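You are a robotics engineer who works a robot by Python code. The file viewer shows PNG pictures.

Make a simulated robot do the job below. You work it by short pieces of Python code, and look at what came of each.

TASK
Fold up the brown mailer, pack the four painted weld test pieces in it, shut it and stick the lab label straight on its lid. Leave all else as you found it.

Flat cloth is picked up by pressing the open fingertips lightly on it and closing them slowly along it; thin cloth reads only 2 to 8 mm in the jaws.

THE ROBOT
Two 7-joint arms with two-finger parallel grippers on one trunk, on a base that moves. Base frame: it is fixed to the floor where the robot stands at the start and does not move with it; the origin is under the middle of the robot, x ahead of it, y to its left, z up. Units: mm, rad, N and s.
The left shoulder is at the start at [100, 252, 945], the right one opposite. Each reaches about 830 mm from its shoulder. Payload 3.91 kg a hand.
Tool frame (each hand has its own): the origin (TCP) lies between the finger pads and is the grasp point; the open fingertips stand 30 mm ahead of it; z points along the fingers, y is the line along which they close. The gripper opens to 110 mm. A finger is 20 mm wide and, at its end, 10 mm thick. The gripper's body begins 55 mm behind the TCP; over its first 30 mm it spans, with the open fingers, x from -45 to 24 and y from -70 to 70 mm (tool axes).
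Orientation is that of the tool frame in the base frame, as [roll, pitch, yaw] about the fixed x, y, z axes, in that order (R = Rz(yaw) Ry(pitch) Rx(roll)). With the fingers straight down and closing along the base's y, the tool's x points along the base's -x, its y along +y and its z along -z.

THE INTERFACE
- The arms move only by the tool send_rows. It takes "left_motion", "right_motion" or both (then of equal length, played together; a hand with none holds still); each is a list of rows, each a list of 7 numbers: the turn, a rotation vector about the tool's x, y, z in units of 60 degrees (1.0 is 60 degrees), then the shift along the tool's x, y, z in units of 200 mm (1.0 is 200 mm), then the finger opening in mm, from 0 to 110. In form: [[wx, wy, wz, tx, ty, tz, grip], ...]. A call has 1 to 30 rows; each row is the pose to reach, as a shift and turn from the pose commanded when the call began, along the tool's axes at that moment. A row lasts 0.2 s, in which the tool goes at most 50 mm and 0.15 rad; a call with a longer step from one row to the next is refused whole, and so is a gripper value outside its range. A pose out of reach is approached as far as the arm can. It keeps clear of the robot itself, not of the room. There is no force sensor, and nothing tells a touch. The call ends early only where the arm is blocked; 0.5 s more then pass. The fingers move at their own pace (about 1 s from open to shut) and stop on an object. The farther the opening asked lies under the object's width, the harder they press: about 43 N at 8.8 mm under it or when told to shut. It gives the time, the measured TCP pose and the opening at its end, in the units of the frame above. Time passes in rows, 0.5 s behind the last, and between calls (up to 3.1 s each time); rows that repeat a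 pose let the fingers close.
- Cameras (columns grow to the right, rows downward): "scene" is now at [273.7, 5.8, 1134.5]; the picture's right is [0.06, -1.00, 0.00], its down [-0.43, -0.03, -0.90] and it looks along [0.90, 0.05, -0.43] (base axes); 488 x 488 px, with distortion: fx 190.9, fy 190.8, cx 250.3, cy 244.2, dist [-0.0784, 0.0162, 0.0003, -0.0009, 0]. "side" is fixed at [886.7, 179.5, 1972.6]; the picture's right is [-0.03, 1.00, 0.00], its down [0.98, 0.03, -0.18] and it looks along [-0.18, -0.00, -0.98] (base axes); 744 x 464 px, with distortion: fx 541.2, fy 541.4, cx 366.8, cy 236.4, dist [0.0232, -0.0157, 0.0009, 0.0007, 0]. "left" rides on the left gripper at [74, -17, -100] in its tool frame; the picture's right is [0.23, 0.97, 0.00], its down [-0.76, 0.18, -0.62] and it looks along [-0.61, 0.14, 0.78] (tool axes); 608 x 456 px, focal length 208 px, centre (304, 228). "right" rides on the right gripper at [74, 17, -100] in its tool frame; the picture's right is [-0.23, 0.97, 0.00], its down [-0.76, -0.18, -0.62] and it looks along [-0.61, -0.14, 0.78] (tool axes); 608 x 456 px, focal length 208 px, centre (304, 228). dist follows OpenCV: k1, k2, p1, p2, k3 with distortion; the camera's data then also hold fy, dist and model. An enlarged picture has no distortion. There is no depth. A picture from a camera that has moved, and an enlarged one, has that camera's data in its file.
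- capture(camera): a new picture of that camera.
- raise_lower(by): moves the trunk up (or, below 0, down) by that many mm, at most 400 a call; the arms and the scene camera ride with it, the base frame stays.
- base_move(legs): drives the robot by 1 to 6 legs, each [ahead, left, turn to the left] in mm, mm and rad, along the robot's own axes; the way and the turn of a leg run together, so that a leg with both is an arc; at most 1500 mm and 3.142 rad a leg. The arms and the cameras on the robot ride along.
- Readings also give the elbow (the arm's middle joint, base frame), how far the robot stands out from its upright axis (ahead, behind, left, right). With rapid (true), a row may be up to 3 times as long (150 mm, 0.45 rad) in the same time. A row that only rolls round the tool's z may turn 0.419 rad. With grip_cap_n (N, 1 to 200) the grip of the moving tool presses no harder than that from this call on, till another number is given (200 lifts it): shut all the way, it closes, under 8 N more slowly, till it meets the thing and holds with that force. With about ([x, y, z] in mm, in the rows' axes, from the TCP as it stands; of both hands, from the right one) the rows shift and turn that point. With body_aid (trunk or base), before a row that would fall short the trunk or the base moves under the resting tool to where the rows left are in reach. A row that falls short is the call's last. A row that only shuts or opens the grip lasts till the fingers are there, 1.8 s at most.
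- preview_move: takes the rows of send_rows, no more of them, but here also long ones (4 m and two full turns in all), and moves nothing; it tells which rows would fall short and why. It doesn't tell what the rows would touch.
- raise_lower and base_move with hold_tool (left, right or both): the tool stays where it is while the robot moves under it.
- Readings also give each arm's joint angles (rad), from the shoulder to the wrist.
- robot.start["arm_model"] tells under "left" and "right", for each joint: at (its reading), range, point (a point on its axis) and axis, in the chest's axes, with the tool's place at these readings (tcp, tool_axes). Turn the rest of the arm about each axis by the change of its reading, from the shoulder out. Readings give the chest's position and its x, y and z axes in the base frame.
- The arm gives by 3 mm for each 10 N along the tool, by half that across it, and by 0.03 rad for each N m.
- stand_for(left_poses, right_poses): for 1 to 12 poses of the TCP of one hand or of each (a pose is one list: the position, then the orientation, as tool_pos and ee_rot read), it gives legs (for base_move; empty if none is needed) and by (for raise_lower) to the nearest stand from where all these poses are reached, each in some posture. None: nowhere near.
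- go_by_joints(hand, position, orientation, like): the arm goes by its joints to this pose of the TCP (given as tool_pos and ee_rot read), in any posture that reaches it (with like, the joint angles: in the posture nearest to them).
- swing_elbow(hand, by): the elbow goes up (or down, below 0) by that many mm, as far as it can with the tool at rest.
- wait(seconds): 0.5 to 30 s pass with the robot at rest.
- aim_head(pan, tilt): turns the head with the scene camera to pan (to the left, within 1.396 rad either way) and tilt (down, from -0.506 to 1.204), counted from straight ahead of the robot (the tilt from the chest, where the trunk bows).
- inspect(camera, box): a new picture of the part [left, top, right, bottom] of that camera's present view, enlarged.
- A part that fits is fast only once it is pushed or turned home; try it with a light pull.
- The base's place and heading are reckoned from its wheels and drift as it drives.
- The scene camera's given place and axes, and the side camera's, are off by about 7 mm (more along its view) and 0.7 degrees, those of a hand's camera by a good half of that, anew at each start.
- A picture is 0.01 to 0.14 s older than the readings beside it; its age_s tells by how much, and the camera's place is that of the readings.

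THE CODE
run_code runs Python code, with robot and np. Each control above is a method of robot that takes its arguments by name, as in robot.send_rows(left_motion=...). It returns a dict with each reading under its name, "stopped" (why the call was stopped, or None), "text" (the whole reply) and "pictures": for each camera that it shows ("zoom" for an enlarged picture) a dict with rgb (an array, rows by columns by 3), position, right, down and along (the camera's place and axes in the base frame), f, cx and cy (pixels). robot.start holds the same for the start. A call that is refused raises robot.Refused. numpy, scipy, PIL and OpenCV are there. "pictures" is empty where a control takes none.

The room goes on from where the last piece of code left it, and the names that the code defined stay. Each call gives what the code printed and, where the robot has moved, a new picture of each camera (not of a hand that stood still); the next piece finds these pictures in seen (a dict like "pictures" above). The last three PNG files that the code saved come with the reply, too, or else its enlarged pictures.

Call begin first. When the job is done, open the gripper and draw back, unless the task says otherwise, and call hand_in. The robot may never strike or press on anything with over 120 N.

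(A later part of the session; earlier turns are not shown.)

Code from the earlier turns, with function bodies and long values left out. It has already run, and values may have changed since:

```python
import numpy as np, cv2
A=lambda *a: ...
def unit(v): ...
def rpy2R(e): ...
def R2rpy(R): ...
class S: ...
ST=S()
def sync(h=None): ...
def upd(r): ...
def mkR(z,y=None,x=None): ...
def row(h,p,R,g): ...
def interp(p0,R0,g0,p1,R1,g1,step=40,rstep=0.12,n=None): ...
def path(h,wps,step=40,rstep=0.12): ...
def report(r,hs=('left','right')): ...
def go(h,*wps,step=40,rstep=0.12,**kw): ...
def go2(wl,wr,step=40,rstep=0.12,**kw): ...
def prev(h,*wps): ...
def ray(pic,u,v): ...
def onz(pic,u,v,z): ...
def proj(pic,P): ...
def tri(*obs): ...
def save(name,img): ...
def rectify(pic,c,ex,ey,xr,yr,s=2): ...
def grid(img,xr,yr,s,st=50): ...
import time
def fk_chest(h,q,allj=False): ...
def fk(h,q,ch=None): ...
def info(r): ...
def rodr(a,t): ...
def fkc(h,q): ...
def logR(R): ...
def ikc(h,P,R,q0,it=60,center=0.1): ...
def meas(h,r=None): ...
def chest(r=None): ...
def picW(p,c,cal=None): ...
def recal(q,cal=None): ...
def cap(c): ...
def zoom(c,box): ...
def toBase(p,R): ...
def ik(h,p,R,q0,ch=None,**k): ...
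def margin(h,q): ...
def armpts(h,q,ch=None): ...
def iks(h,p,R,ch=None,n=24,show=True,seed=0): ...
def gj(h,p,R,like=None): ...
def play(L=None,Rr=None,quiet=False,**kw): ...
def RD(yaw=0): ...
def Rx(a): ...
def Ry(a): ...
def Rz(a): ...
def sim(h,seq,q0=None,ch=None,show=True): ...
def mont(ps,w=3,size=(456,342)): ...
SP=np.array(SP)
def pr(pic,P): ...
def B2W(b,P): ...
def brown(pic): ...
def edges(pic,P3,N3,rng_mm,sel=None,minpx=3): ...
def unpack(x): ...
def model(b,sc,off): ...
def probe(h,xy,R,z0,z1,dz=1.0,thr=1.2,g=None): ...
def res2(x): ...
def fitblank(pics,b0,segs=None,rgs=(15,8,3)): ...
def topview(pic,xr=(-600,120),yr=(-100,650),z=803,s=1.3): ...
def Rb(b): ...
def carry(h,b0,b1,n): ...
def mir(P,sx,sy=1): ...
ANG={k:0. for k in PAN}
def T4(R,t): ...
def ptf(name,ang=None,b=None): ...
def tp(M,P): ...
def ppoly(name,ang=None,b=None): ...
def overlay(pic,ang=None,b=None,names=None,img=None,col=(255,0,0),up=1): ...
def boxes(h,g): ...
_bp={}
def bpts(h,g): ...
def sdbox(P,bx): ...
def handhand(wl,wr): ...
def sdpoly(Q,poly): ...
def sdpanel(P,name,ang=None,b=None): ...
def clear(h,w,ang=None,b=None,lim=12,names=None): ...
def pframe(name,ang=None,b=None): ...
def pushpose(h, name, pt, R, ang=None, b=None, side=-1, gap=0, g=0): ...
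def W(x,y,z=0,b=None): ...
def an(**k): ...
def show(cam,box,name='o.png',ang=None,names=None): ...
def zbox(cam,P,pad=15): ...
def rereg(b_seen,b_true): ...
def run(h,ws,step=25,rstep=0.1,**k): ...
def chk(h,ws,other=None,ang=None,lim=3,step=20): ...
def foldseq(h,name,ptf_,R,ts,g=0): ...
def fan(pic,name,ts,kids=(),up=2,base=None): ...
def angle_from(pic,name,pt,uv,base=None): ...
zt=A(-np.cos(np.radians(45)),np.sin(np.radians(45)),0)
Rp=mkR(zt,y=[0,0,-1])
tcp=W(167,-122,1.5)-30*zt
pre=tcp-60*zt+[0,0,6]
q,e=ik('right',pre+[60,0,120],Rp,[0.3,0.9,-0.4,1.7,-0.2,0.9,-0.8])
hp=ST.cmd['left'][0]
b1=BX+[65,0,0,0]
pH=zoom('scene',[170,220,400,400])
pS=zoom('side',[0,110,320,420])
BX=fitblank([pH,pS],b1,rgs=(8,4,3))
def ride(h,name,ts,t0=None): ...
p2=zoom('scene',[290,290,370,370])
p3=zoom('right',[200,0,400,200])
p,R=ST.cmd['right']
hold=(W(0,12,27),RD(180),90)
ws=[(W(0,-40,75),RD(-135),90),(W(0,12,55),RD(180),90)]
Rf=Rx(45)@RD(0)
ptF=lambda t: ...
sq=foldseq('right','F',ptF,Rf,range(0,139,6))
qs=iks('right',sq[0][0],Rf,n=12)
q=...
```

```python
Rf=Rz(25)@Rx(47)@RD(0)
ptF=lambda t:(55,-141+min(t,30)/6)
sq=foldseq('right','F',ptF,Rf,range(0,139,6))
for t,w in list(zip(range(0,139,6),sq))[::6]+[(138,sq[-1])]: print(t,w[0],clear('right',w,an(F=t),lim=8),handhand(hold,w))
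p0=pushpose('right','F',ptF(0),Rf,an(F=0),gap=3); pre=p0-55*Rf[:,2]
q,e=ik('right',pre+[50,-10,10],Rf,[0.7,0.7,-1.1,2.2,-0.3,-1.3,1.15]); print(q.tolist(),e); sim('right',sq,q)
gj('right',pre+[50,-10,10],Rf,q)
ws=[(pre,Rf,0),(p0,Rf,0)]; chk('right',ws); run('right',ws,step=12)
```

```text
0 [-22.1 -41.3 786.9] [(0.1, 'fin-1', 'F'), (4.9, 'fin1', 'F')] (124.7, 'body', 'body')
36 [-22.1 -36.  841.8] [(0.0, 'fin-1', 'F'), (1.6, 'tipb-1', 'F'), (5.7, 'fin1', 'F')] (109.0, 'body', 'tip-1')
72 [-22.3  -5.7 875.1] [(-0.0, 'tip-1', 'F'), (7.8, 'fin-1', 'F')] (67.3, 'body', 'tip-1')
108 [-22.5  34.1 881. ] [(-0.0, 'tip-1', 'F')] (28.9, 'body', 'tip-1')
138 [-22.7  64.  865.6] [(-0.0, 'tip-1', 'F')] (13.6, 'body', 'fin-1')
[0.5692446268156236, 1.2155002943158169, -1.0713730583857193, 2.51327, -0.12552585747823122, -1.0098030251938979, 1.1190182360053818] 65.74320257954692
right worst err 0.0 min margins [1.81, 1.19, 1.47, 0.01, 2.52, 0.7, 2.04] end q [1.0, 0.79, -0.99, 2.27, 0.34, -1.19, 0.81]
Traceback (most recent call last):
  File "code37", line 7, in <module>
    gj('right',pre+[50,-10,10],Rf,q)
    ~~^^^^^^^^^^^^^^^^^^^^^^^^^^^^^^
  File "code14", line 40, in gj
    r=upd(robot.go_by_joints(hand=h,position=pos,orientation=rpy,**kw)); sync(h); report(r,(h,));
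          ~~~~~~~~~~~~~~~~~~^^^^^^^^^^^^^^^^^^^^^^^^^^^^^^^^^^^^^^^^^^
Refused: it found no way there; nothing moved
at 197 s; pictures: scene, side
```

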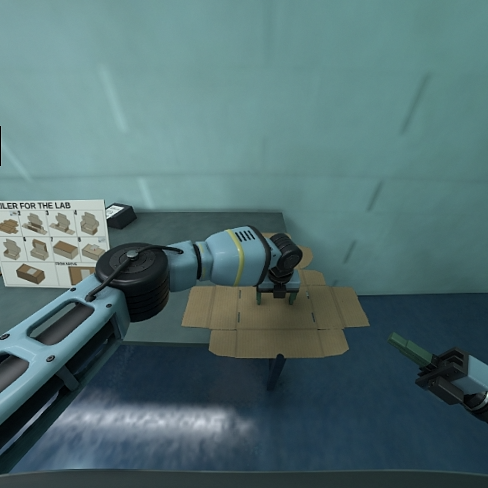

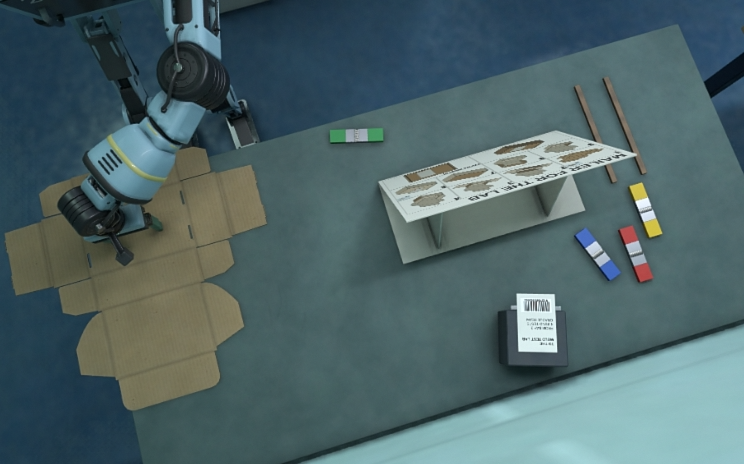

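```python
RfT=lambda t: Rz(np.interp(t,[0,120],[25,10]))@Rx(np.interp(t,[0,60,138],[72,65,47]))@RD(0)
ptF=lambda t:(50,-137)
sq=foldseq('right','F',ptF,RfT,range(0,139,6))
for t,w in list(zip(range(0,139,6),sq))[::4]+[(138,sq[-1])]: print(t,w[0],clear('right',w,an(F=t),lim=8),handhand(hold,w))
R0=RfT(0); p0=pushpose('right','F',ptF(0),R0,an(F=0),gap=4); pre=p0+[10,-35,0]
stg=pre+[60,-5,35]
q,e=ik('right',stg,R0,[0.3,0.7,-0.8,2.2,-0.3,-1.3,1.15]); print(q.tolist(),e); w_,qs=sim('right',sq,q)
print(clear('right',(stg,R0,0),lim=40))
ws=[(A(stg[0]+60,stg[1],900),R0,0),(stg,R0,0),(pre,R0,0),(p0,R0,0)]; chk('right',ws)
```

```text
0 [-24.3 -43.3 790.9] [(-0.0, 'fin-1', 'F'), (1.5, 'tipb-1', 'F'), (1.9, 'fin1', 'F')] (133.9, 'tipb1', 'tip-1')
24 [-25.8 -43.3 825.3] [(-0.0, 'tipb-1', 'F'), (1.2, 'fin-1', 'F'), (6.9, 'fin1', 'F')] (114.9, 'body', 'tip-1')
48 [-27.5 -30.9 851.7] [(0.0, 'tip-1', 'F'), (7.2, 'fin-1', 'F')] (92.5, 'body', 'tip-1')
72 [-29.2  -9.6 870.3] [(0.0, 'tip-1', 'F')] (67.4, 'body', 'tip-1')
96 [-31.1  18.3 878.8] [(-0.0, 'tip-1', 'F')] (40.1, 'body', 'tip-1')
120 [-32.8  46.9 874.7] [(0.0, 'tip-1', 'F')] (20.4, 'body', 'tipb-1')
138 [-33.1  64.3 864.8] [(0.0, 'tip-1', 'F')] (16.2, 'body', 'fin-1')
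[-0.006233269595500194, 1.0588697131094928, -0.6745707692666516, 2.396982187001969, -0.9979185849436001, -0.6067786292625574, 1.537892258267366] 0.02282213722836915
right worst err 0.0 min margins [1.38, 0.88, 1.7, 0.04, 2.06, 0.52, 1.78] end q [0.75, 0.48, -0.75, 2.26, 0.05, -1.48, 0.74]
[(24.4, 'tip-1', 'eFR'), (25.2, 'tip-1', 'F')]
right worst err 59.1 min margins [0.54, 0.61, 2.18, 0.0, 2.2, 1.56, 2.26] end q [-0.14, 0.21, -0.26, 2.23, 0.3, -0.37, -0.29]
  near: {} hands: (134.5, 'tipb1', 'tip-1')
at 197 s; pictures: none, as the robot has not moved
```

```python
Rc=ST.cmd['right'][1]
Rm=Rz(30)@Rx(85)@RD(0)
ws=[([165,-80,790],Rc,0),([100,-80,775],Rm,0),([20,-80,780],R0,0),(pre,R0,0),(p0,R0,0)]; chk('right',ws,lim=15)
r=prev('right',*ws) 
```

```text
right worst err 0.0 min margins [0.59, 0.58, 2.23, 0.24, 2.26, 1.27, 2.06] end q [-0.15, 0.18, -0.24, 2.23, 0.36, -0.38, -0.37]
  near: {('tipb-1', 'F'): 5.5, ('fin-1', 'F'): 3.4, ('fin1', 'F'): 5.6} hands: (134.5, 'tipb1', 'tip-1')
every row is in reach
at 197 s; pictures: scene, side
```

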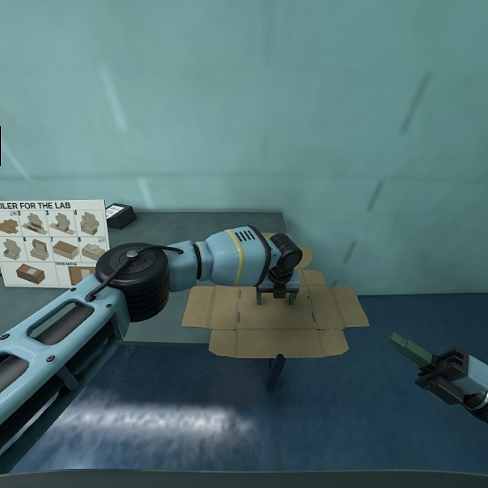

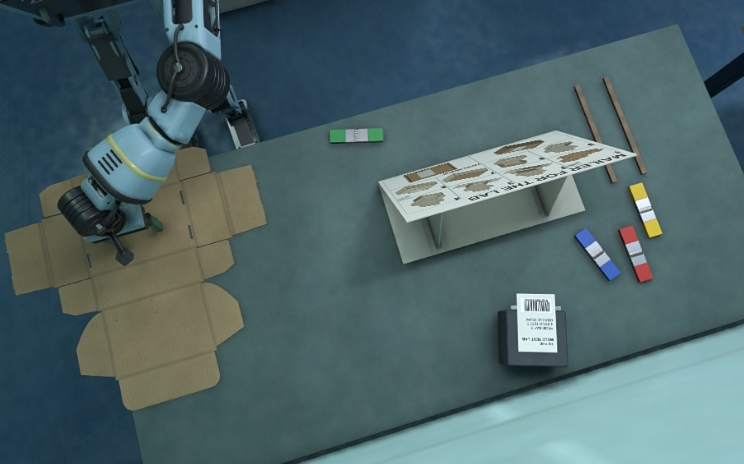

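```python
run('right',ws,step=20)
play(None,sq[:16])
p=show('scene',[190,260,390,400],ang=an(F=90))
```

```text
t=205.0 stopped=None
  right: p=[-23.5 -44.1 786.7] err=[ 0.8 -0.8 -0.2] rerr=[-0.  -0.2  0. ] gap=0.2 q=[-0.159, 0.164, -0.23, 2.213, 0.41, -0.377, -0.431]
t=209.1 stopped=None
  right: p=[-30.    9.9 878. ] err=[ 0.6 -1.1  0.1] rerr=[-0.3  0.1 -0.2] gap=0.2 q=[0.147, -0.061, -0.311, 2.445, -0.127, -1.168, -0.045]
at 209 s; pictures: scene, right, side, o.png
```

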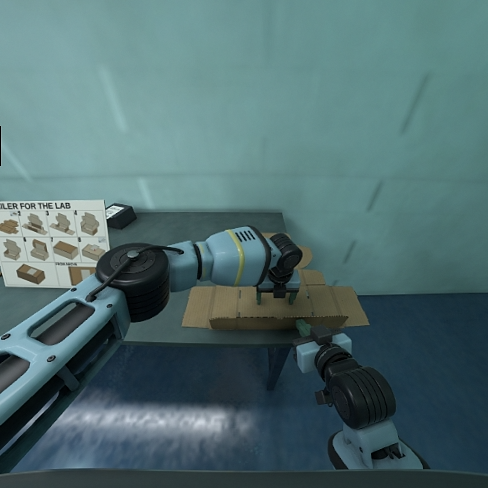

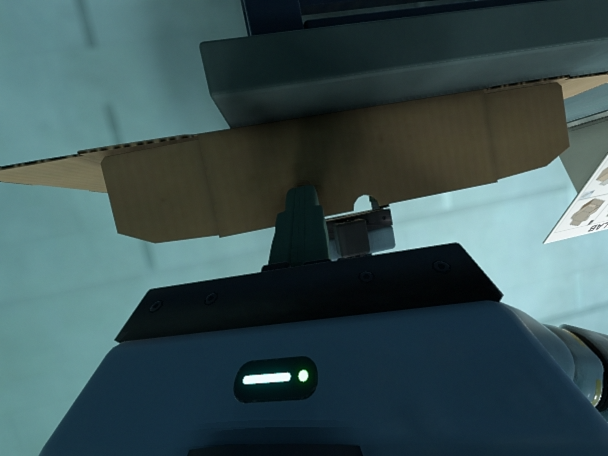

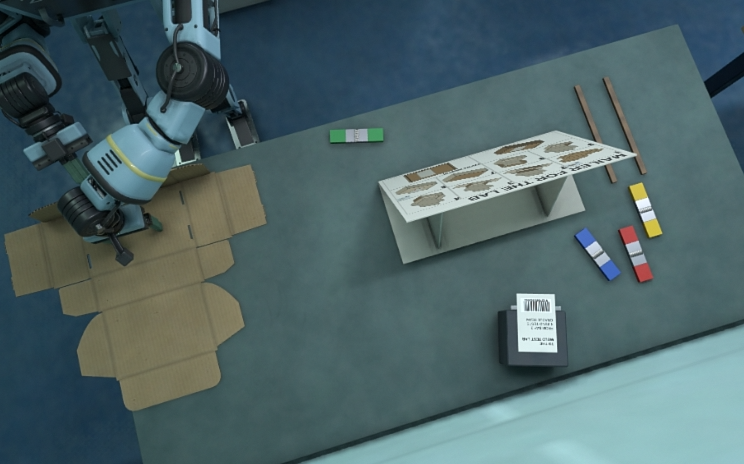

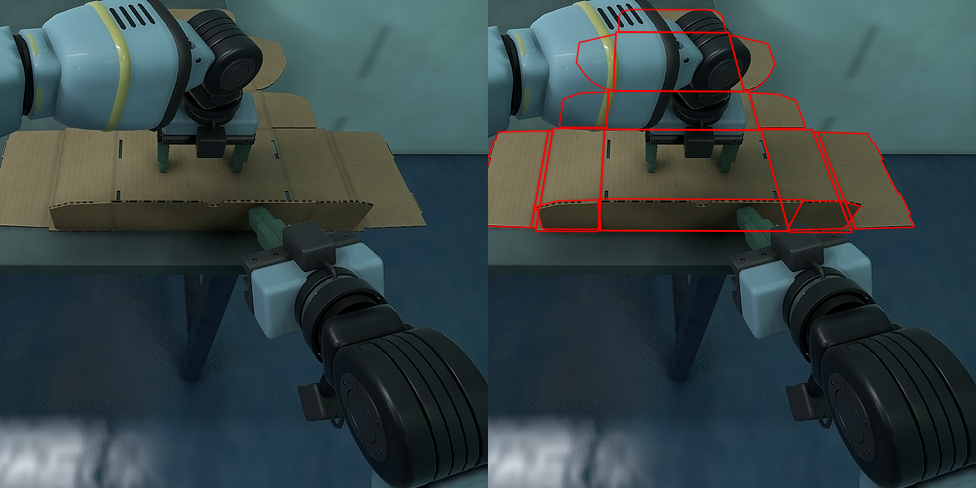

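```python
play(None,foldseq('right','F',ptF,RfT,[96,102,108,114,120,126,132,136,136]))
p1=zoom('scene',[280,280,360,360])
play(None,foldseq('right','F',ptF,RfT,range(128,65,-8)))
p2=zoom('scene',[280,280,360,360]); p3=zoom('side',[10,150,130,270])
save('o.png',np.hstack([fan(p1,'F',[120,130,140],kids=['eFR'],up=1)[:460],fan(p2,'F',[80,90,100],kids=['eFR'],up=1)[:460],fan(p3,'F',[80,90,100],kids=['eFR'],up=1)[:460]]))
```

```text
t=211.0 stopped=None
  right: p=[-32.7  60.9 868.5] err=[ 0.4 -1.8  2.5] rerr=[ 0.3  0.1 -0.4] gap=0.2 q=[0.4, -0.103, -0.3, 2.267, -0.169, -1.426, 0.031]
t=213.0 stopped=None
  right: p=[-29.   -9.3 870.4] err=[0.2 0.3 0.1] rerr=[ 0.1 -0.1 -0. ] gap=0.2 q=[0.054, 0.072, -0.34, 2.457, -0.105, -0.99, 0.033]
at 213 s; pictures: scene, right, side, o.png
```

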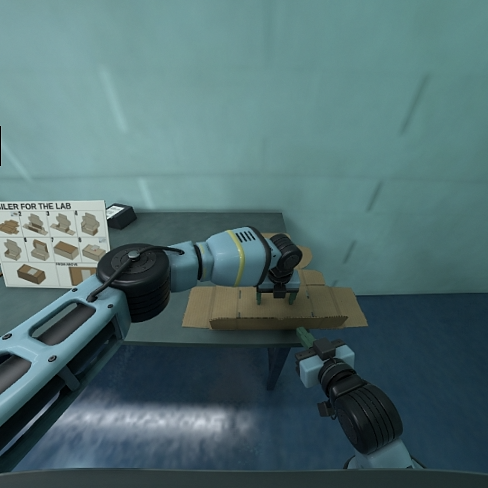

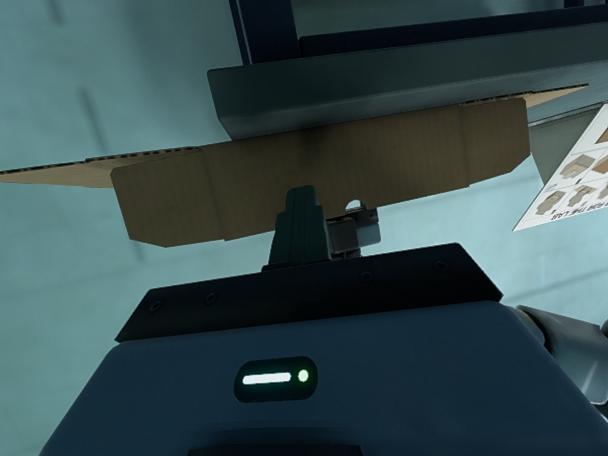

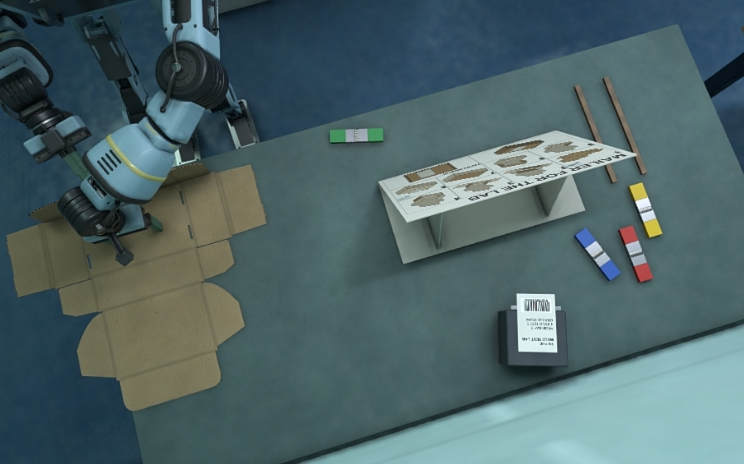

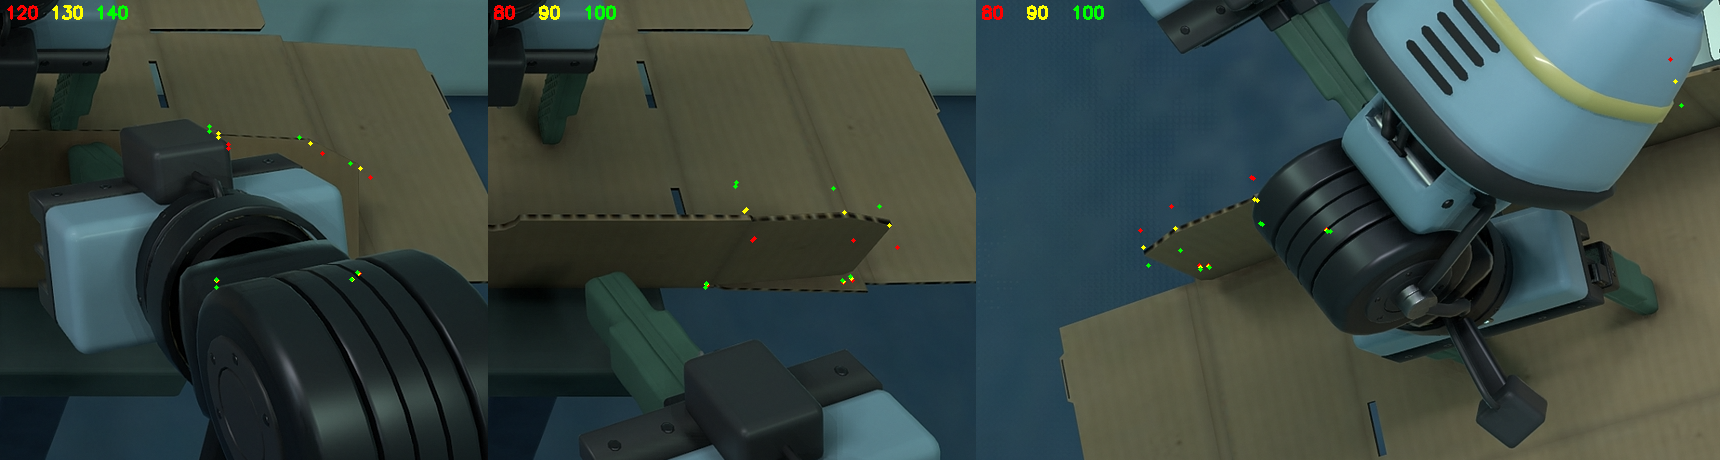

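```python
ANG['F']=88.5; ANG['eFR']=4
go('left',(W(0,12,140),),step=25); go('left',(W(-170,0,170),RD(-90),0))
go('right',(ST.cmd['right'][0]+[40,-15,10],)); 
def boxes(h,g):
    cy=17 if h=='right' else -17; s_=np.sign(cy); B={}
    for s in (1,-1):
        B['tip%d'%s]=((-7,7),sorted((s*g/2,s*(g/2+10))),(20,30)); B['tipb%d'%s]=((-10,10),sorted((s*g/2,s*(g/2+10))),(6,20))
        B['fin%d'%s]=((-10,10),sorted((s*g/2,s*(g/2+16))),(-55,6))
    w=max(64,g/2+17)
    B['body']=((-24,24),(-w,w),(-70,-55)); B['body2']=((-24,24),(-62,62),(-112,-70)); B['blk']=((-46,-24),(-21,21),(-115,-68))
    B['cam']=((66,106),(cy+s_*3-22,cy+s_*3+22),(-134,-88)); B['brk']=((30,85),sorted((-s_*8,cy+s_*10)),(-150,-115))
    B['neck']=((-38,38),(-38,38),(-150,-112)); B['wrist']=((-50,50),(-50,50),(-240,-150))
    return B
_bp.clear()
def drawhand(pic,h,img=None):
    im=(pic['rgb'] if img is None else img).copy(); p,R=meas(h)
    for n,(xs,ys,zs) in boxes(h,ST.last[h+'_finger_gap']).items():
        C=np.array([[x,y,z] for x in xs for y in ys for z in zs])@R.T+p; uv=pr(pic,C)
        for i in range(8):
            for j in (1,2,4):
                if not i&j: cv2.line(im,tuple(uv[i].round().astype(int).tolist()),tuple(uv[i|j].round().astype(int).tolist()),(255,255,0),1)
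    return im
pa=zoom('scene',[290,310,430,450]); pb=zoom('scene',[120,220,260,360]); pc=zoom('side',[0,60,240,230])
save('o.png',np.hstack([drawhand(pa,'right')[:460],drawhand(pb,'left')[:460],drawhand(pc,'left',drawhand(pc,'right'))[:460]]))
```

```text
t=214.4 stopped=None
  left: p=[-86.7 129.2 940.6] err=[ 0.5 -2.   0.6] rerr=[ 0.1 -0.   0. ] gap=90.2 q=[2.025, -0.073, -1.689, 1.119, 1.637, -1.471, -1.957]
t=217.6 stopped=None
  left: p=[-258.5  118.4  970.9] err=[-1.4  0.1  0.9] rerr=[0.2 0.  0. ] gap=0.0 q=[2.128, 0.438, -1.721, 1.618, 1.674, -1.466, -0.405]
!! None ['right hand out of reach, approached as far as the arm can: row 2 (row 2: joint 4 at its end (1 is at the shoulder); short by 20.0 mm and 0.0 rad)']
t=218.3 stopped=None
  right: p=[ -6.2 -15.6 875.5] err=[-17.    9.   -4.8] rerr=[-0.2 -0.1  0.1] gap=0.2 q=[0.028, 0.133, -0.283, 2.51, -0.033, -0.997, 0.04]
Traceback (most recent call last):
  File "code42", line 3, in <module>
    go('right',(ST.cmd['right'][0]+[40,-15,10],));
    ~~^^^^^^^^^^^^^^^^^^^^^^^^^^^^^^^^^^^^^^^^^^^
  File "code3", line 72, in go
    return play(s,None,**kw) if h=='left' else play(None,s,**kw)
                                               ~~~~^^^^^^^^^^^^^
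  File "code14", line 58, in play
    raise RuntimeError('move ended early')
RuntimeError: move ended early
at 218 s; pictures: scene, right, left, side
```

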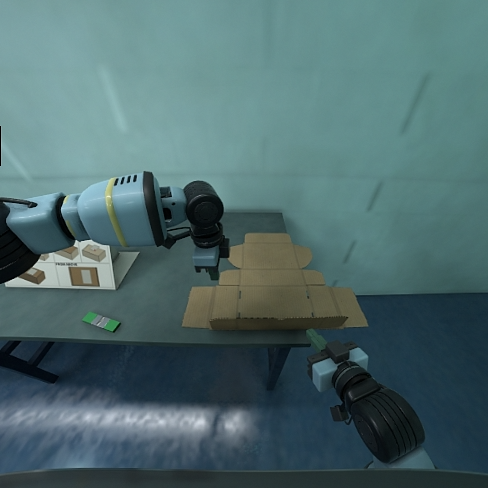

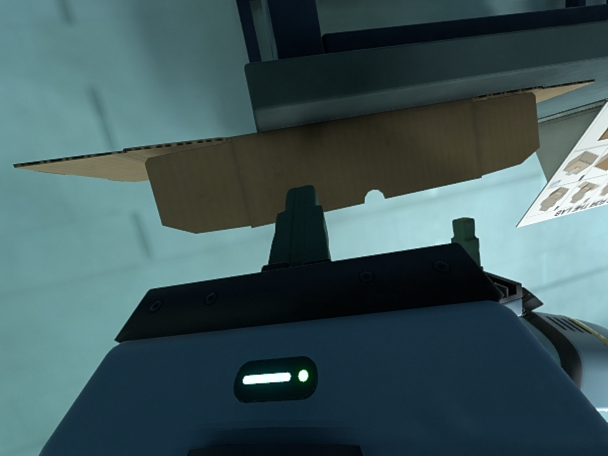

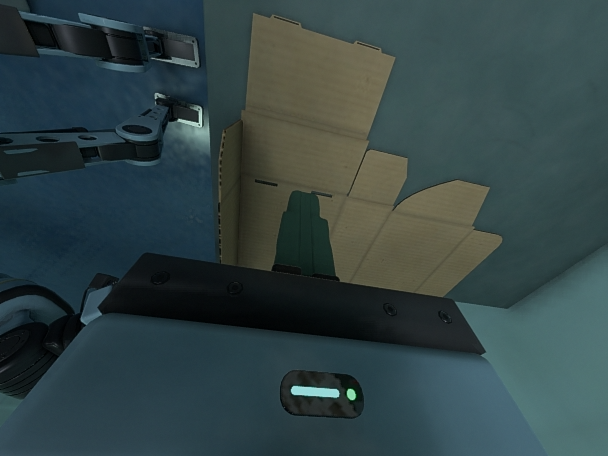

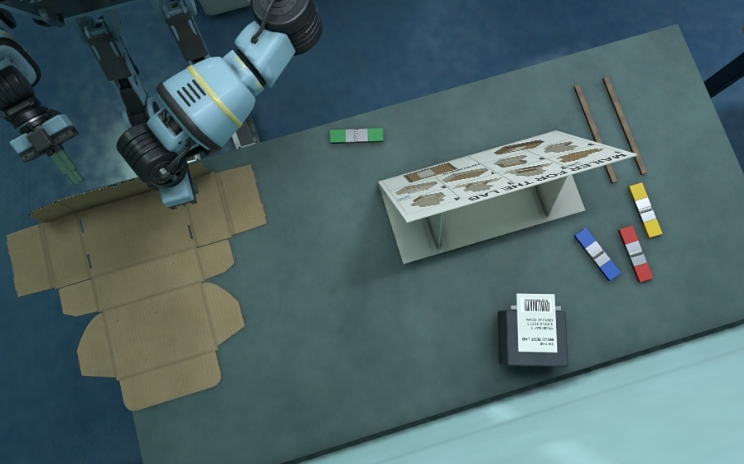

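```python
def boxes(h,g):
    cy=17 if h=='right' else -17; s_=np.sign(cy); B={}
    for s in (1,-1):
        B['tip%d'%s]=((-7,7),sorted((s*g/2,s*(g/2+10))),(20,30)); B['tipb%d'%s]=((-10,10),sorted((s*g/2,s*(g/2+10))),(6,20))
        B['fin%d'%s]=((-10,10),sorted((s*g/2,s*(g/2+16))),(-55,6))
    w=max(64,g/2+17)
    B['body']=((-24,24),(-w,w),(-70,-55)); B['body2']=((-24,24),(-62,62),(-112,-70)); B['blk']=((-46,-24),(-21,21),(-115,-68))
    B['cam']=((66,106),(cy+s_*3-22,cy+s_*3+22),(-134,-88)); B['brk']=((30,85),sorted((-s_*8,cy+s_*10)),(-150,-115))
    B['neck']=((-38,38),(-38,38),(-150,-112)); B['wrist']=((-50,50),(-50,50),(-240,-150))
    return B
_bp.clear()
def drawhand(pic,h,img=None):
    im=(pic['rgb'] if img is None else img).copy(); p,R=meas(h)
    for n,(xs,ys,zs) in boxes(h,ST.last[h+'_finger_gap']).items():
        C=np.array([[x,y,z] for x in xs for y in ys for z in zs])@R.T+p; uv=pr(pic,C)
        for i in range(8):
            for j in (1,2,4):
                if not i&j: cv2.line(im,tuple(uv[i].round().astype(int).tolist()),tuple(uv[i|j].round().astype(int).tolist()),(255,255,0),1)
    return im
pa=zoom('scene',[290,310,430,450]); pb=zoom('scene',[140,170,260,290]); pc=zoom('side',[0,60,240,230])
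save('o.png',np.hstack([drawhand(pa,'right')[:460],drawhand(pb,'left')[:460],drawhand(pc,'left',drawhand(pc,'right'))[:460]]))
```

```text
at 218 s; pictures: o.png
```

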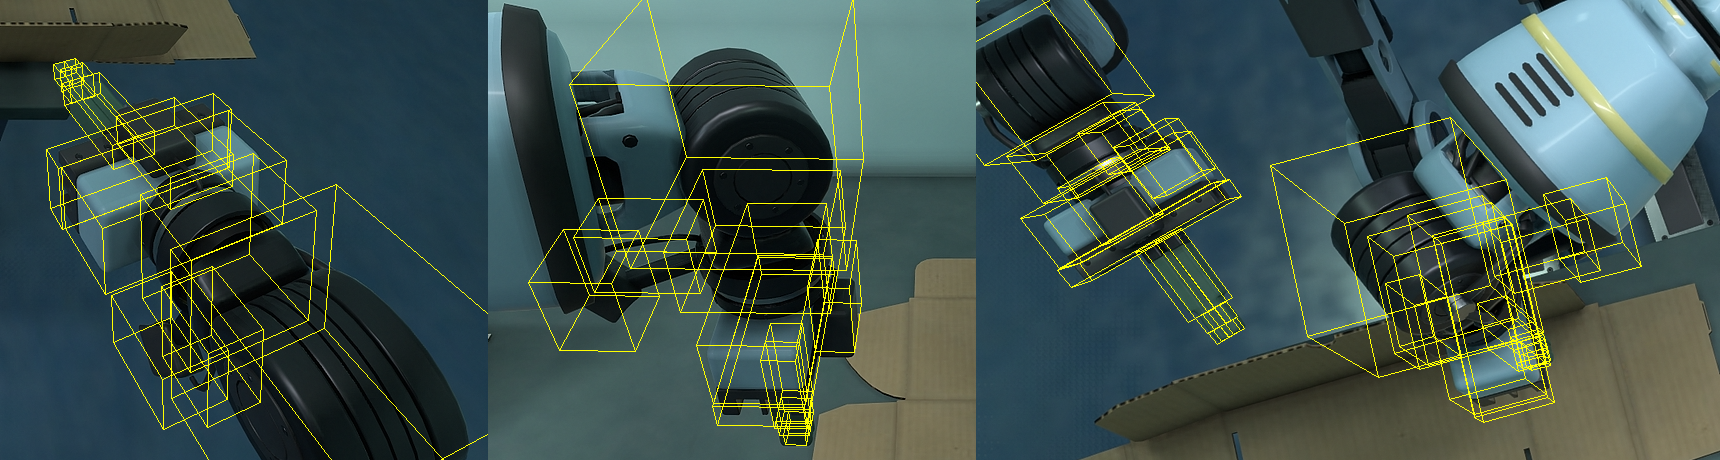

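```python
def grasp(name,tip,zdir,side,ang=None,b=None):
    M=ptf(name,ang,b); zt=M[:3,:3]@unit([*zdir,0]); R=mkR(zt,y=M[:3,2]*side)
    return tp(M,tip)[0]-30*zt,R
for gam in (20,30,40,50,60):
  for side in (1,-1):
    for tip in ((122,120),(122,130),(135,120),(145,120)):
        bad={}
        for t in (0,45,90,120,138):
            a=an(B=t); p,R=grasp('B',tip,(-np.cos(np.radians(gam)),-np.sin(np.radians(gam))),side,a)
            for d,n,nm in clear('right',(p,R,3),a,lim=4):
                if n[:3] in('tip','fin') and nm in('eBR','B'): continue
                if d<bad.get((n,nm),(99,))[0]: bad[(n,nm)]=(d,t)
        print(gam,side,tip,bad)
```

```text
20 1 (122, 120) {('cam', 'iR'): (-1.2, 120), ('body2', 'iR'): (-1.2, 138), ('body', 'iR'): (-1.1, 138), ('body', 'bR'): (-0.4, 138), ('brk', 'iR'): (1.5, 138)}
20 1 (122, 130) {('cam', 'iR'): (-1.3, 120), ('body', 'iR'): (-1.1, 138), ('body2', 'iR'): (-0.7, 138), ('body', 'bR'): (2.5, 138)}
20 1 (135, 120) {('cam', 'iR'): (-1.2, 120), ('body2', 'iR'): (-1.2, 138), ('body', 'iR'): (-1.1, 138)}
20 1 (145, 120) {('cam', 'iR'): (-1.2, 138), ('body2', 'iR'): (-1.2, 138), ('body', 'iR'): (-1.1, 138)}
20 -1 (122, 120) {('body2', 'iR'): (-1.2, 138), ('body', 'iR'): (-1.1, 138), ('body', 'bR'): (-0.4, 138)}
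20 -1 (122, 130) {('body', 'iR'): (-1.1, 138), ('body2', 'iR'): (-0.7, 138), ('body', 'bR'): (2.5, 138)}
20 -1 (135, 120) {('body2', 'iR'): (-1.2, 138), ('body', 'iR'): (-1.1, 138)}
20 -1 (145, 120) {('body2', 'iR'): (-1.2, 138), ('body', 'iR'): (-1.1, 138)}
30 1 (122, 120) {('cam', 'iR'): (-1.3, 138), ('body', 'iR'): (-0.7, 138), ('body', 'bR'): (1.1, 138), ('body2', 'iR'): (1.2, 138)}
30 1 (122, 130) {('cam', 'iR'): (-0.8, 120), ('body', 'iR'): (1.4, 138)}
30 1 (135, 120) {('cam', 'iR'): (-1.3, 138), ('body', 'iR'): (-0.7, 138), ('body2', 'iR'): (1.2, 138)}
30 1 (145, 120) {('body', 'iR'): (-0.7, 138), ('body2', 'iR'): (1.2, 138), ('cam', 'iR'): (3.2, 138)}
30 -1 (122, 120) {('cam', 'dR'): (0.6, 0), ('body', 'iR'): (-0.7, 138), ('body', 'bR'): (1.1, 138), ('body2', 'iR'): (1.2, 138)}
30 -1 (122, 130) {('cam', 'dR'): (1.8, 0), ('body', 'iR'): (1.4, 138)}
30 -1 (135, 120) {('body', 'iR'): (-0.7, 138), ('body2', 'iR'): (1.2, 138)}
30 -1 (145, 120) {('body', 'iR'): (-0.7, 138), ('body2', 'iR'): (1.2, 138)}
40 1 (122, 120) {('blk', 'dR'): (-1.4, 0), ('cam', 'iR'): (0.2, 138)}
40 1 (122, 130) {('blk', 'dR'): (-1.4, 0), ('body2', 'eFR'): (2.4, 138), ('cam', 'iR'): (3.5, 138), ('body', 'eFR'): (4.0, 138)}
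40 1 (135, 120) {}
40 1 (145, 120) {}
40 -1 (122, 120) {('cam', 'dR'): (0.6, 0)}
40 -1 (122, 130) {('cam', 'dR'): (0.6, 0), ('body2', 'eFR'): (2.4, 138), ('body', 'eFR'): (4.0, 138)}
40 -1 (135, 120) {('cam', 'dR'): (0.6, 0)}
40 -1 (145, 120) {('cam', 'dR'): (0.6, 0)}
50 1 (122, 120) {('blk', 'dR'): (-1.4, 0), ('body', 'dR'): (-1.4, 0), ('body2', 'dR'): (-1.4, 0), ('body2', 'eFR'): (-1.3, 138)}
50 1 (122, 130) {('blk', 'dR'): (-1.4, 0), ('body', 'dR'): (-1.4, 0), ('body2', 'dR'): (-1.4, 0), ('fin-1', 'dR'): (1.4, 0), ('fin1', 'dR'): (1.4, 0), ('body2', 'eFR'): (-1.3, 138), ('body', 'eFR'): (-1.1, 138)}
50 1 (135, 120) {('blk', 'dR'): (-1.4, 0), ('body2', 'eFR'): (1.8, 138)}
50 1 (145, 120) {('blk', 'dR'): (-1.4, 0)}
50 -1 (122, 120) {('body', 'dR'): (-1.4, 0), ('body2', 'dR'): (-1.4, 0), ('brk', 'dR'): (-0.4, 0), ('cam', 'dR'): (0.6, 0), ('body2', 'eFR'): (-1.3, 138)}
50 -1 (122, 130) {('body', 'dR'): (-1.4, 0), ('body2', 'dR'): (-1.4, 0), ('cam', 'dR'): (0.6, 0), ('fin-1', 'dR'): (1.4, 0), ('fin1', 'dR'): (1.4, 0), ('brk', 'dR'): (2.9, 0), ('body2', 'eFR'): (-1.3, 138), ('body', 'eFR'): (-1.1, 138)}
50 -1 (135, 120) {('cam', 'dR'): (0.6, 0), ('brk', 'dR'): (3.3, 0), ('body2', 'eFR'): (1.8, 138)}
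50 -1 (145, 120) {('cam', 'dR'): (0.6, 0)}
60 1 (122, 120) {('blk', 'dR'): (-1.4, 0), ('body', 'dR'): (-1.4, 0), ('body2', 'dR'): (-1.4, 0), ('neck', 'dR'): (-1.4, 0), ('fin-1', 'dR'): (0.1, 0), ('fin1', 'dR'): (0.1, 0), ('body2', 'eFR'): (-1.3, 138), ('body', 'eFR'): (1.9, 138)}
60 1 (122, 130) {('blk', 'dR'): (-1.4, 0), ('body', 'dR'): (-1.4, 0), ('body2', 'dR'): (-1.4, 0), ('neck', 'dR'): (-1.4, 0), ('fin-1', 'dR'): (0.1, 0), ('fin1', 'dR'): (0.1, 0), ('tipb-1', 'dR'): (3.7, 0), ('body2', 'eFR'): (-1.4, 138), ('body', 'eFR'): (-0.5, 138)}
60 1 (135, 120) {('blk', 'dR'): (-1.4, 0), ('body', 'dR'): (-1.4, 0), ('body2', 'dR'): (-1.4, 0), ('neck', 'dR'): (-1.4, 0), ('body2', 'eFR'): (-1.2, 138), ('body', 'eFR'): (1.0, 138)}
60 1 (145, 120) {('blk', 'dR'): (-1.4, 0), ('body', 'dR'): (-0.0, 0), ('body2', 'dR'): (-0.0, 0), ('body2', 'eFR'): (-0.5, 138), ('body', 'eFR'): (0.3, 138)}
60 -1 (122, 120) {('cam', 'table'): (-2.5, 0), ('body', 'dR'): (-1.4, 0), ('body2', 'dR'): (-1.4, 0), ('neck', 'dR'): (-1.4, 0), ('brk', 'dR'): (-0.4, 0), ('fin-1', 'dR'): (0.1, 0), ('fin1', 'dR'): (0.1, 0), ('cam', 'dR'): (0.6, 0), ('cam', 'lid'): (0.6, 0), ('cam', 'tuck'): (2.5, 0), ('body2', 'eFR'): (-1.3, 138), ('body', 'eFR'): (1.9, 138)}
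60 -1 (122, 130) {('cam', 'table'): (-2.6, 0), ('body', 'dR'): (-1.4, 0), ('body2', 'dR'): (-1.4, 0), ('neck', 'dR'): (-1.4, 0), ('brk', 'dR'): (-0.4, 0), ('fin-1', 'dR'): (0.1, 0), ('fin1', 'dR'): (0.1, 0), ('cam', 'dR'): (0.6, 0), ('cam', 'lid'): (0.6, 0), ('cam', 'tuck'): (0.6, 0), ('tipb-1', 'dR'): (3.7, 0), ('body2', 'eFR'): (-1.4, 138), ('body', 'eFR'): (-0.5, 138)}
60 -1 (135, 120) {('body', 'dR'): (-1.4, 0), ('body2', 'dR'): (-1.4, 0), ('neck', 'dR'): (-1.4, 0), ('brk', 'dR'): (-0.4, 0), ('cam', 'dR'): (0.6, 0), ('cam', 'lid'): (0.6, 0), ('body2', 'eFR'): (-1.2, 138), ('body', 'eFR'): (1.0, 138)}
60 -1 (145, 120) {('brk', 'dR'): (-0.4, 0), ('body', 'dR'): (-0.0, 0), ('body2', 'dR'): (-0.0, 0), ('cam', 'dR'): (0.6, 0), ('body2', 'eFR'): (-0.5, 138), ('body', 'eFR'): (0.3, 138)}
at 218 s; pictures: none, as the robot has not moved
```

```python
TR={1255:(-7.9,9.5),1150:(45.5,26.6),1055:(64.5,33.4),959:(83.7,38.7)}
def chestat(x,y,hd,lv):
    dx,pt=TR[lv]; Rh=Rz(90+hd); return A(x,y,lv)+Rh@A(dx,0,0), Rh@Ry(pt)
def robotW():
    x,y,hd=ST.last['robot x, y, heading']; p=ST.RW@A(x,y,0)+ST.tW; f=ST.RW@A(np.cos(hd),np.sin(hd),0); return p[0],p[1],np.degrees(np.arctan2(f[1],f[0]))-90
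print(robotW(),chest()[0])
gz=(-np.cos(np.radians(40)),-np.sin(np.radians(40)))
seqB=[(*grasp('B',(135,120),gz,1,an(B=t)),0) for t in range(0,141,14)]
res_=[]
t0=time.time()
for (x,y,hd) in [(60,-300,15),(150,-280,25),(200,-250,30),(250,-200,40),(300,-150,50),(200,-300,35),(330,-80,60),(130,-300,35)]:
  for lv in (1150,1055):
    ch=chestat(x,y,hd,lv)
    for q in iks('right',seqB[0][0],seqB[0][1],ch,n=8,show=False)[:4]:
        w_,qs=sim('right',seqB,q,ch,show=False); m=min(margin('right',q_).min() for q_ in qs)
        if w_<2: res_.append((round(float(m),2),x,y,hd,lv,np.round(q,2).tolist(),np.round(qs[-1],2).tolist()))
for r_ in sorted(res_,reverse=True)[:14]: print(r_)
print(time.time()-t0)
```

```text
(np.float64(-161.21890683002005), np.float64(-404.79771340338465), np.float64(0.3745136627991599)) [-160.4 -360.1 1163.6]
(0.02, 300, -150, 50, 1150, [0.84, 0.88, -0.96, 1.58, -0.35, 0.86, 2.64], [1.79, 0.29, -2.32, 2.37, -0.15, -1.94, 1.17])
11.741071701049805
at 218 s; pictures: none, as the robot has not moved
```

```python
def search(h,seq,stances,lvs=(1150,1055),top=5,n=8):
    res_=[]
    for (x,y,hd) in stances:
        for lv in lvs:
            ch=chestat(x,y,hd,lv); S_=ch[0]+ch[1]@A(20,252 if h=='left' else -252,0)
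            d=[np.linalg.norm(w[0]-190*w[1][:,2]-S_) for w in seq]
            if max(d)>632 or min(d)<255: continue
            for q in iks(h,seq[0][0],seq[0][1],ch,n=n,show=False)[:4]:
                w_,qs=sim(h,seq,q,ch,show=False); M=np.min([margin(h,q_) for q_ in qs],0)
                if w_<2: res_.append((round(float(M.min()),2),int(M.argmin())+1,x,y,hd,lv,np.round(q,2).tolist(),np.round(qs[-1],2).tolist()))
    res_.sort(reverse=True)
    for r_ in res_[:top]: print('  ',r_)
    return res_
def gzf(g): return (-np.cos(np.radians(g)),-np.sin(np.radians(g)))
st=[(x,y,hd) for x,y in [(-160,-300),(-60,-300),(60,-290),(200,-230),(300,-120),(340,0)] for hd in (0,25,50,75)]
for gam,side,tip,ts in [(30,-1,(135,128),range(0,141,20)),(40,1,(135,120),range(0,141,20))]:
    print(gam,side); search('right',[(*grasp('B',tip,gzf(gam),side,an(B=t)),0) for t in ts],st)
```

```text
30 -1
   (0.25, 4, -60, -300, 50, 1150, [-0.06, 1.23, -0.23, 1.12, -0.08, 1.7, -0.83], [-0.56, -0.01, 0.92, 2.25, -1.17, 0.97, -2.39])
   (0.24, 4, 60, -290, 0, 1055, [1.53, 0.13, -0.86, 0.7, -0.85, 1.71, -0.14], [1.23, 0.75, -1.04, 2.28, -2.36, 0.59, -0.76])
   (0.22, 6, -60, -300, 50, 1150, [-0.04, 0.92, 0.29, 1.12, -0.55, 1.8, -0.5], [-0.47, -0.08, 0.99, 2.25, -1.24, 1.09, -2.34])
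   (0.19, 4, 60, -290, 25, 1150, [0.95, 0.58, -0.48, 0.98, -0.86, 1.64, -0.25], [0.09, 0.89, -0.28, 2.32, -2.49, 0.33, -0.96])
   (0.18, 6, -60, -300, 25, 1150, [0.93, 0.75, -0.51, 0.85, -0.74, 1.84, -0.38], [-0.37, 0.83, 0.3, 2.25, -1.26, 0.43, -2.15])
40 1
   (0.14, 4, -60, -300, 50, 1150, [0.22, 1.26, -0.52, 1.04, -0.15, 1.82, 2.29], [0.97, 1.88, -2.15, 2.36, 1.51, 1.1, -1.57])
   (0.06, 6, -60, -300, 25, 1150, [1.21, 0.77, -1.08, 0.67, -0.49, 1.95, 2.58], [0.71, 1.62, -1.25, 2.35, -1.23, -0.48, 1.25])
   (0.06, 3, 300, -120, 25, 1150, [1.18, 0.34, -1.23, 1.22, -0.59, 1.02, 2.82], [2.06, -0.28, -2.39, 2.14, 0.1, -1.62, 1.37])
   (0.04, 7, 60, -290, 25, 1150, [1.23, 0.63, -1.05, 0.8, -0.53, 1.72, 2.69], [0.1, 0.76, -0.28, 2.4, -2.81, 0.59, 2.39])
   (0.03, 6, -160, -300, 25, 1055, [-0.95, 2.15, 0.39, 1.03, 0.32, 1.98, 2.14], [1.88, 2.23, -1.96, 2.42, -0.11, 0.29, 0.17])
at 218 s; pictures: none, as the robot has not moved
```

```python
Rc=ST.cmd['right'][1]
ws=[([-20,-15,900],Rz(15)@Rx(35)@RD(0),0),([0,-10,980],Rz(10)@Rx(10)@RD(0),0),([150,-10,1020],RD(0),0)]; chk('right',ws,lim=15); prev('right',*ws)
wl=[([-400,40,1050],RD(-60),0),([-560,-120,1080],RD(-30),0)]; chk('left',wl,lim=30); prev('left',*wl)
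```

```text
right worst err 46.1 min margins [0.99, 0.47, 1.21, 0.0, 1.18, 0.0, 1.73] end q [1.98, 1.2, -1.35, 2.21, 1.68, -1.73, 1.02]
  near: {} hands: (166.7, 'wrist', 'wrist')
right hand would fall short: row 1, 2, 3 (row 1: joint 4 at its end (1 is at the shoulder); short by 28.0 mm and 0.454 rad; another posture of the arm reaches the last pose; with body_aid the robot looks for a place from which the rows are in reach)
left worst err 0.0 min margins [0.66, 0.89, 0.86, 0.12, 0.95, 0.12, 2.65] end q [2.2, 1.65, -1.3, 2.39, 1.91, -1.89, 0.27]
  near: {} hands: (246.5, 'body', 'body')
every row is in reach
at 218 s; pictures: scene, side
```

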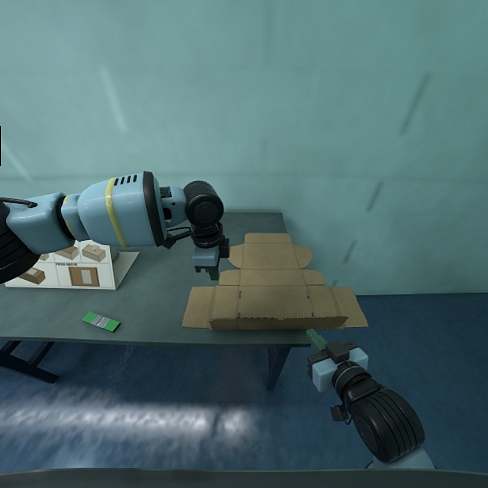

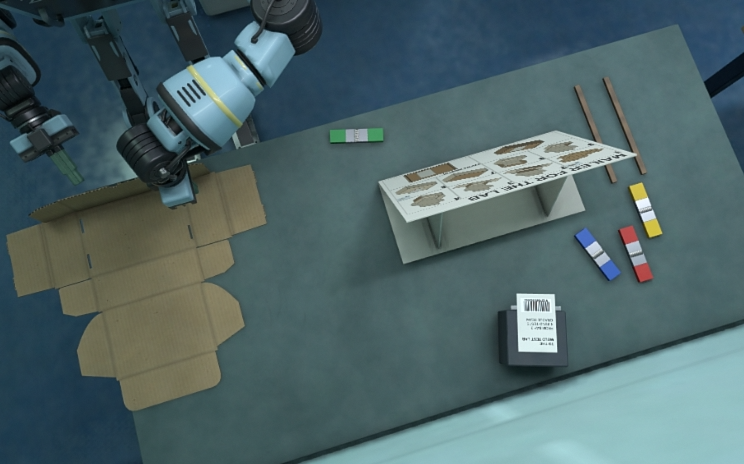

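```python
run('left',wl,step=35)
ws=[([-25,15,950],Rz(20)@Rx(88)@RD(0),0),([60,40,1010],Rz(50)@Rx(88)@RD(0),0),([120,0,1010],mkR([-.9,.43,0],y=[0,0,-1]),0)]; chk('right',ws,lim=15); r=prev('right',*ws)
if 'every row' in r['text']:
    run('right',ws,step=30)
    def drive(x,y,hd):
        x0,y0,h0=robotW(); d=Rz(-(90+h0))@A(x-x0,y-y0,0); legs=[[float(d[0]),float(d[1]),0]]
        if abs(hd-h0)>0.5: legs.append([0,0,float(np.radians(hd-h0))])
        r=upd(robot.base_move(legs=legs)); sync(); print('robot',np.round(robotW(),1),r['stopped'],[l for l in r['text'].split('\n') if 'short' in l or 'bump' in l]); return r
    drive(70,-290,10)
```

```text
t=221.3 stopped=None
  left: p=[-559.2 -119.3 1081. ] err=[0.8 0.7 1. ] rerr=[ 0.2 -0.2  0. ] gap=0.0 q=[2.461, 1.648, -1.543, 2.389, 1.911, -1.913, 0.278]
right worst err 0.0 min margins [1.19, 0.56, 2.04, 0.0, 2.06, 1.09, 2.13] end q [0.31, 1.66, -0.43, 2.15, 0.49, 0.69, -0.87]
  near: {} hands: (460.6, 'body', 'body')
every row is in reach
t=227.1 stopped=None
  right: p=[ 120.3    0.2 1009.4] err=[ 0.3  0.2 -0.6] rerr=[ 0.2 -0.2  0. ] gap=0.2 q=[0.379, 1.646, -0.496, 2.149, 0.468, 0.686, -0.857]
robot [  74.6 -291.     9.8] None []
at 231 s; pictures: scene, right, left, side
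```

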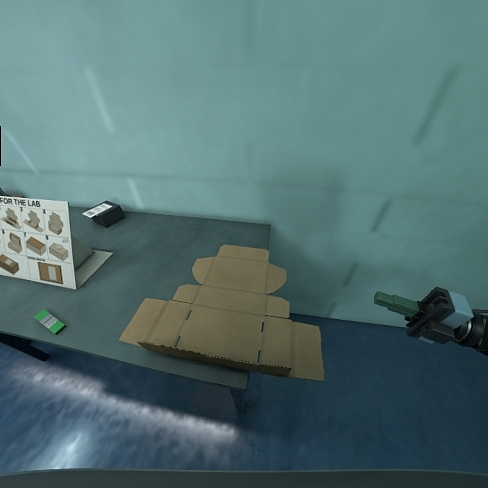

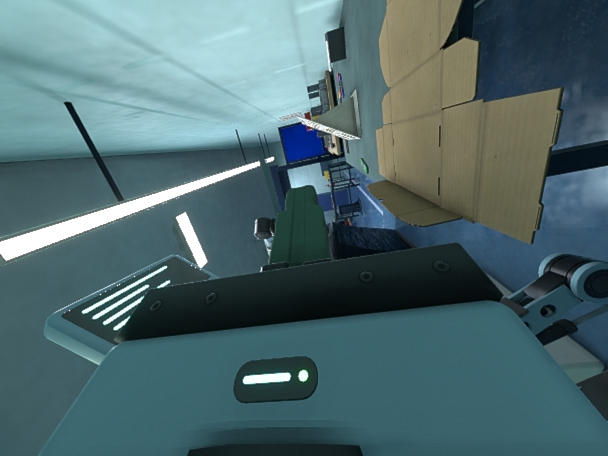

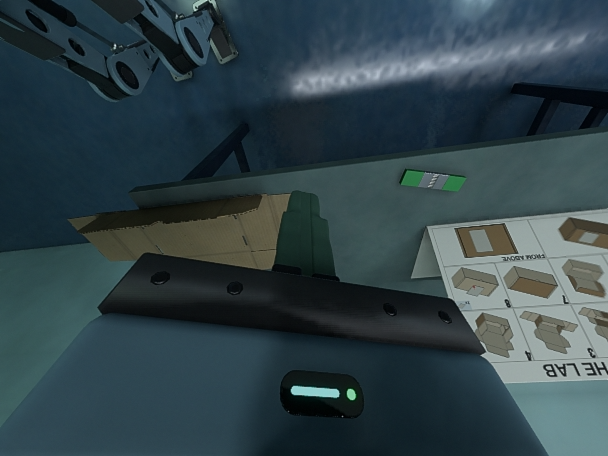

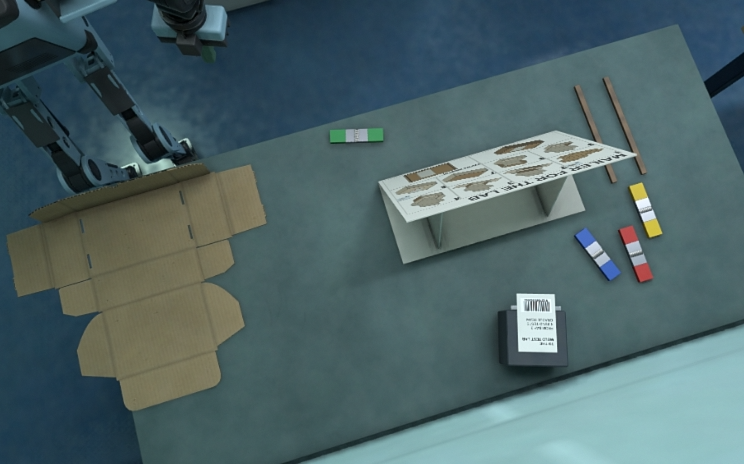

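```python
r=upd(robot.raise_lower(by=-50)); sync(); print(chest()[0])
sel=(SP[:,1]>-60)&(SP[:,0]<190)
pS=zoom('side',[0,110,320,420]); BS=fitblank([pS],BX,segs=sel,rgs=(8,4,3))
pH=zoom('scene',[110,220,340,400]); bh=fitblank([pH],BS,segs=sel,rgs=(15,8,4,3))
rereg(bh,BS); BX=BS.copy()
seqB=[(*grasp('B',(134,128),gzf(30),-1,an(B=t)),0) for t in range(0,141,5)]
for q in iks('right',seqB[0][0],seqB[0][1],n=14): sim('right',seqB,q)
p0,R0=seqB[0][:2]
ws=[(p0-70*R0[:,2]+[20,-10,120],R0,36),(p0-70*R0[:,2],R0,36),(p0,R0,36)]; chk('right',ws,lim=12); prev('right',*ws)
```

```text
[  63.6 -236.8 1112.5]
blank [-86.5 120.6   0.5 803. ] n [106] med 0.13
blank [-83.  118.8   0.7 803. ] n [105] med 0.29
   right [1.69, 0.36, -1.89, 0.72, 0.1, 1.55, -0.58] marg 0.46 elbow [346. 126. 968.]
   right [1.46, 0.36, -1.21, 0.72, -0.49, 1.6, -0.36] marg 0.41 elbow [350. 101. 923.]
   right [1.33, 0.28, -0.75, 0.72, -0.9, 1.7, -0.24] marg 0.31 elbow [332.  83. 895.]
   right [1.8, 0.3, -2.28, 0.72, -2.68, -1.59, 2.43] marg 0.18 elbow [329. 138. 993.]
right worst err 0.0 min margins [1.13, 0.77, 0.72, 0.25, 0.17, 0.46, 2.1] end q [1.0, 0.92, -1.06, 2.26, -2.69, 0.4, -0.52]
right worst err 0.0 min margins [1.44, 0.76, 1.23, 0.25, 0.26, 0.41, 2.26] end q [0.93, 0.89, -0.97, 2.26, -2.6, 0.43, -0.65]
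right worst err 0.0 min margins [1.62, 0.68, 1.54, 0.25, 0.37, 0.32, 2.2] end q [0.83, 0.85, -0.86, 2.26, -2.49, 0.47, -0.8]
right worst err 0.0 min margins [0.57, 0.7, 0.1, 0.25, 0.07, 0.42, 0.58] end q [1.07, 0.94, -1.15, 2.26, -2.79, 0.38, -0.4]
right worst err 658.1 min margins [1.11, 0.0, 1.26, 0.0, 2.22, 0.0, 1.68] end q [1.8, -0.4, -1.31, 0.03, -0.56, 2.01, -1.21]
  near: {('cam', 'dR'): 10.9} hands: (542.0, 'body', 'tip-1')
right hand would fall short: row 2 (row 2: the arm is stretched; short by 6.0 mm and 0.0 rad; another posture of the arm reaches the last pose; with body_aid the robot looks for a place from which the rows are in reach)
at 233 s; pictures: scene, right, left, side, 225_zoom.png, 226_zoom.png
```

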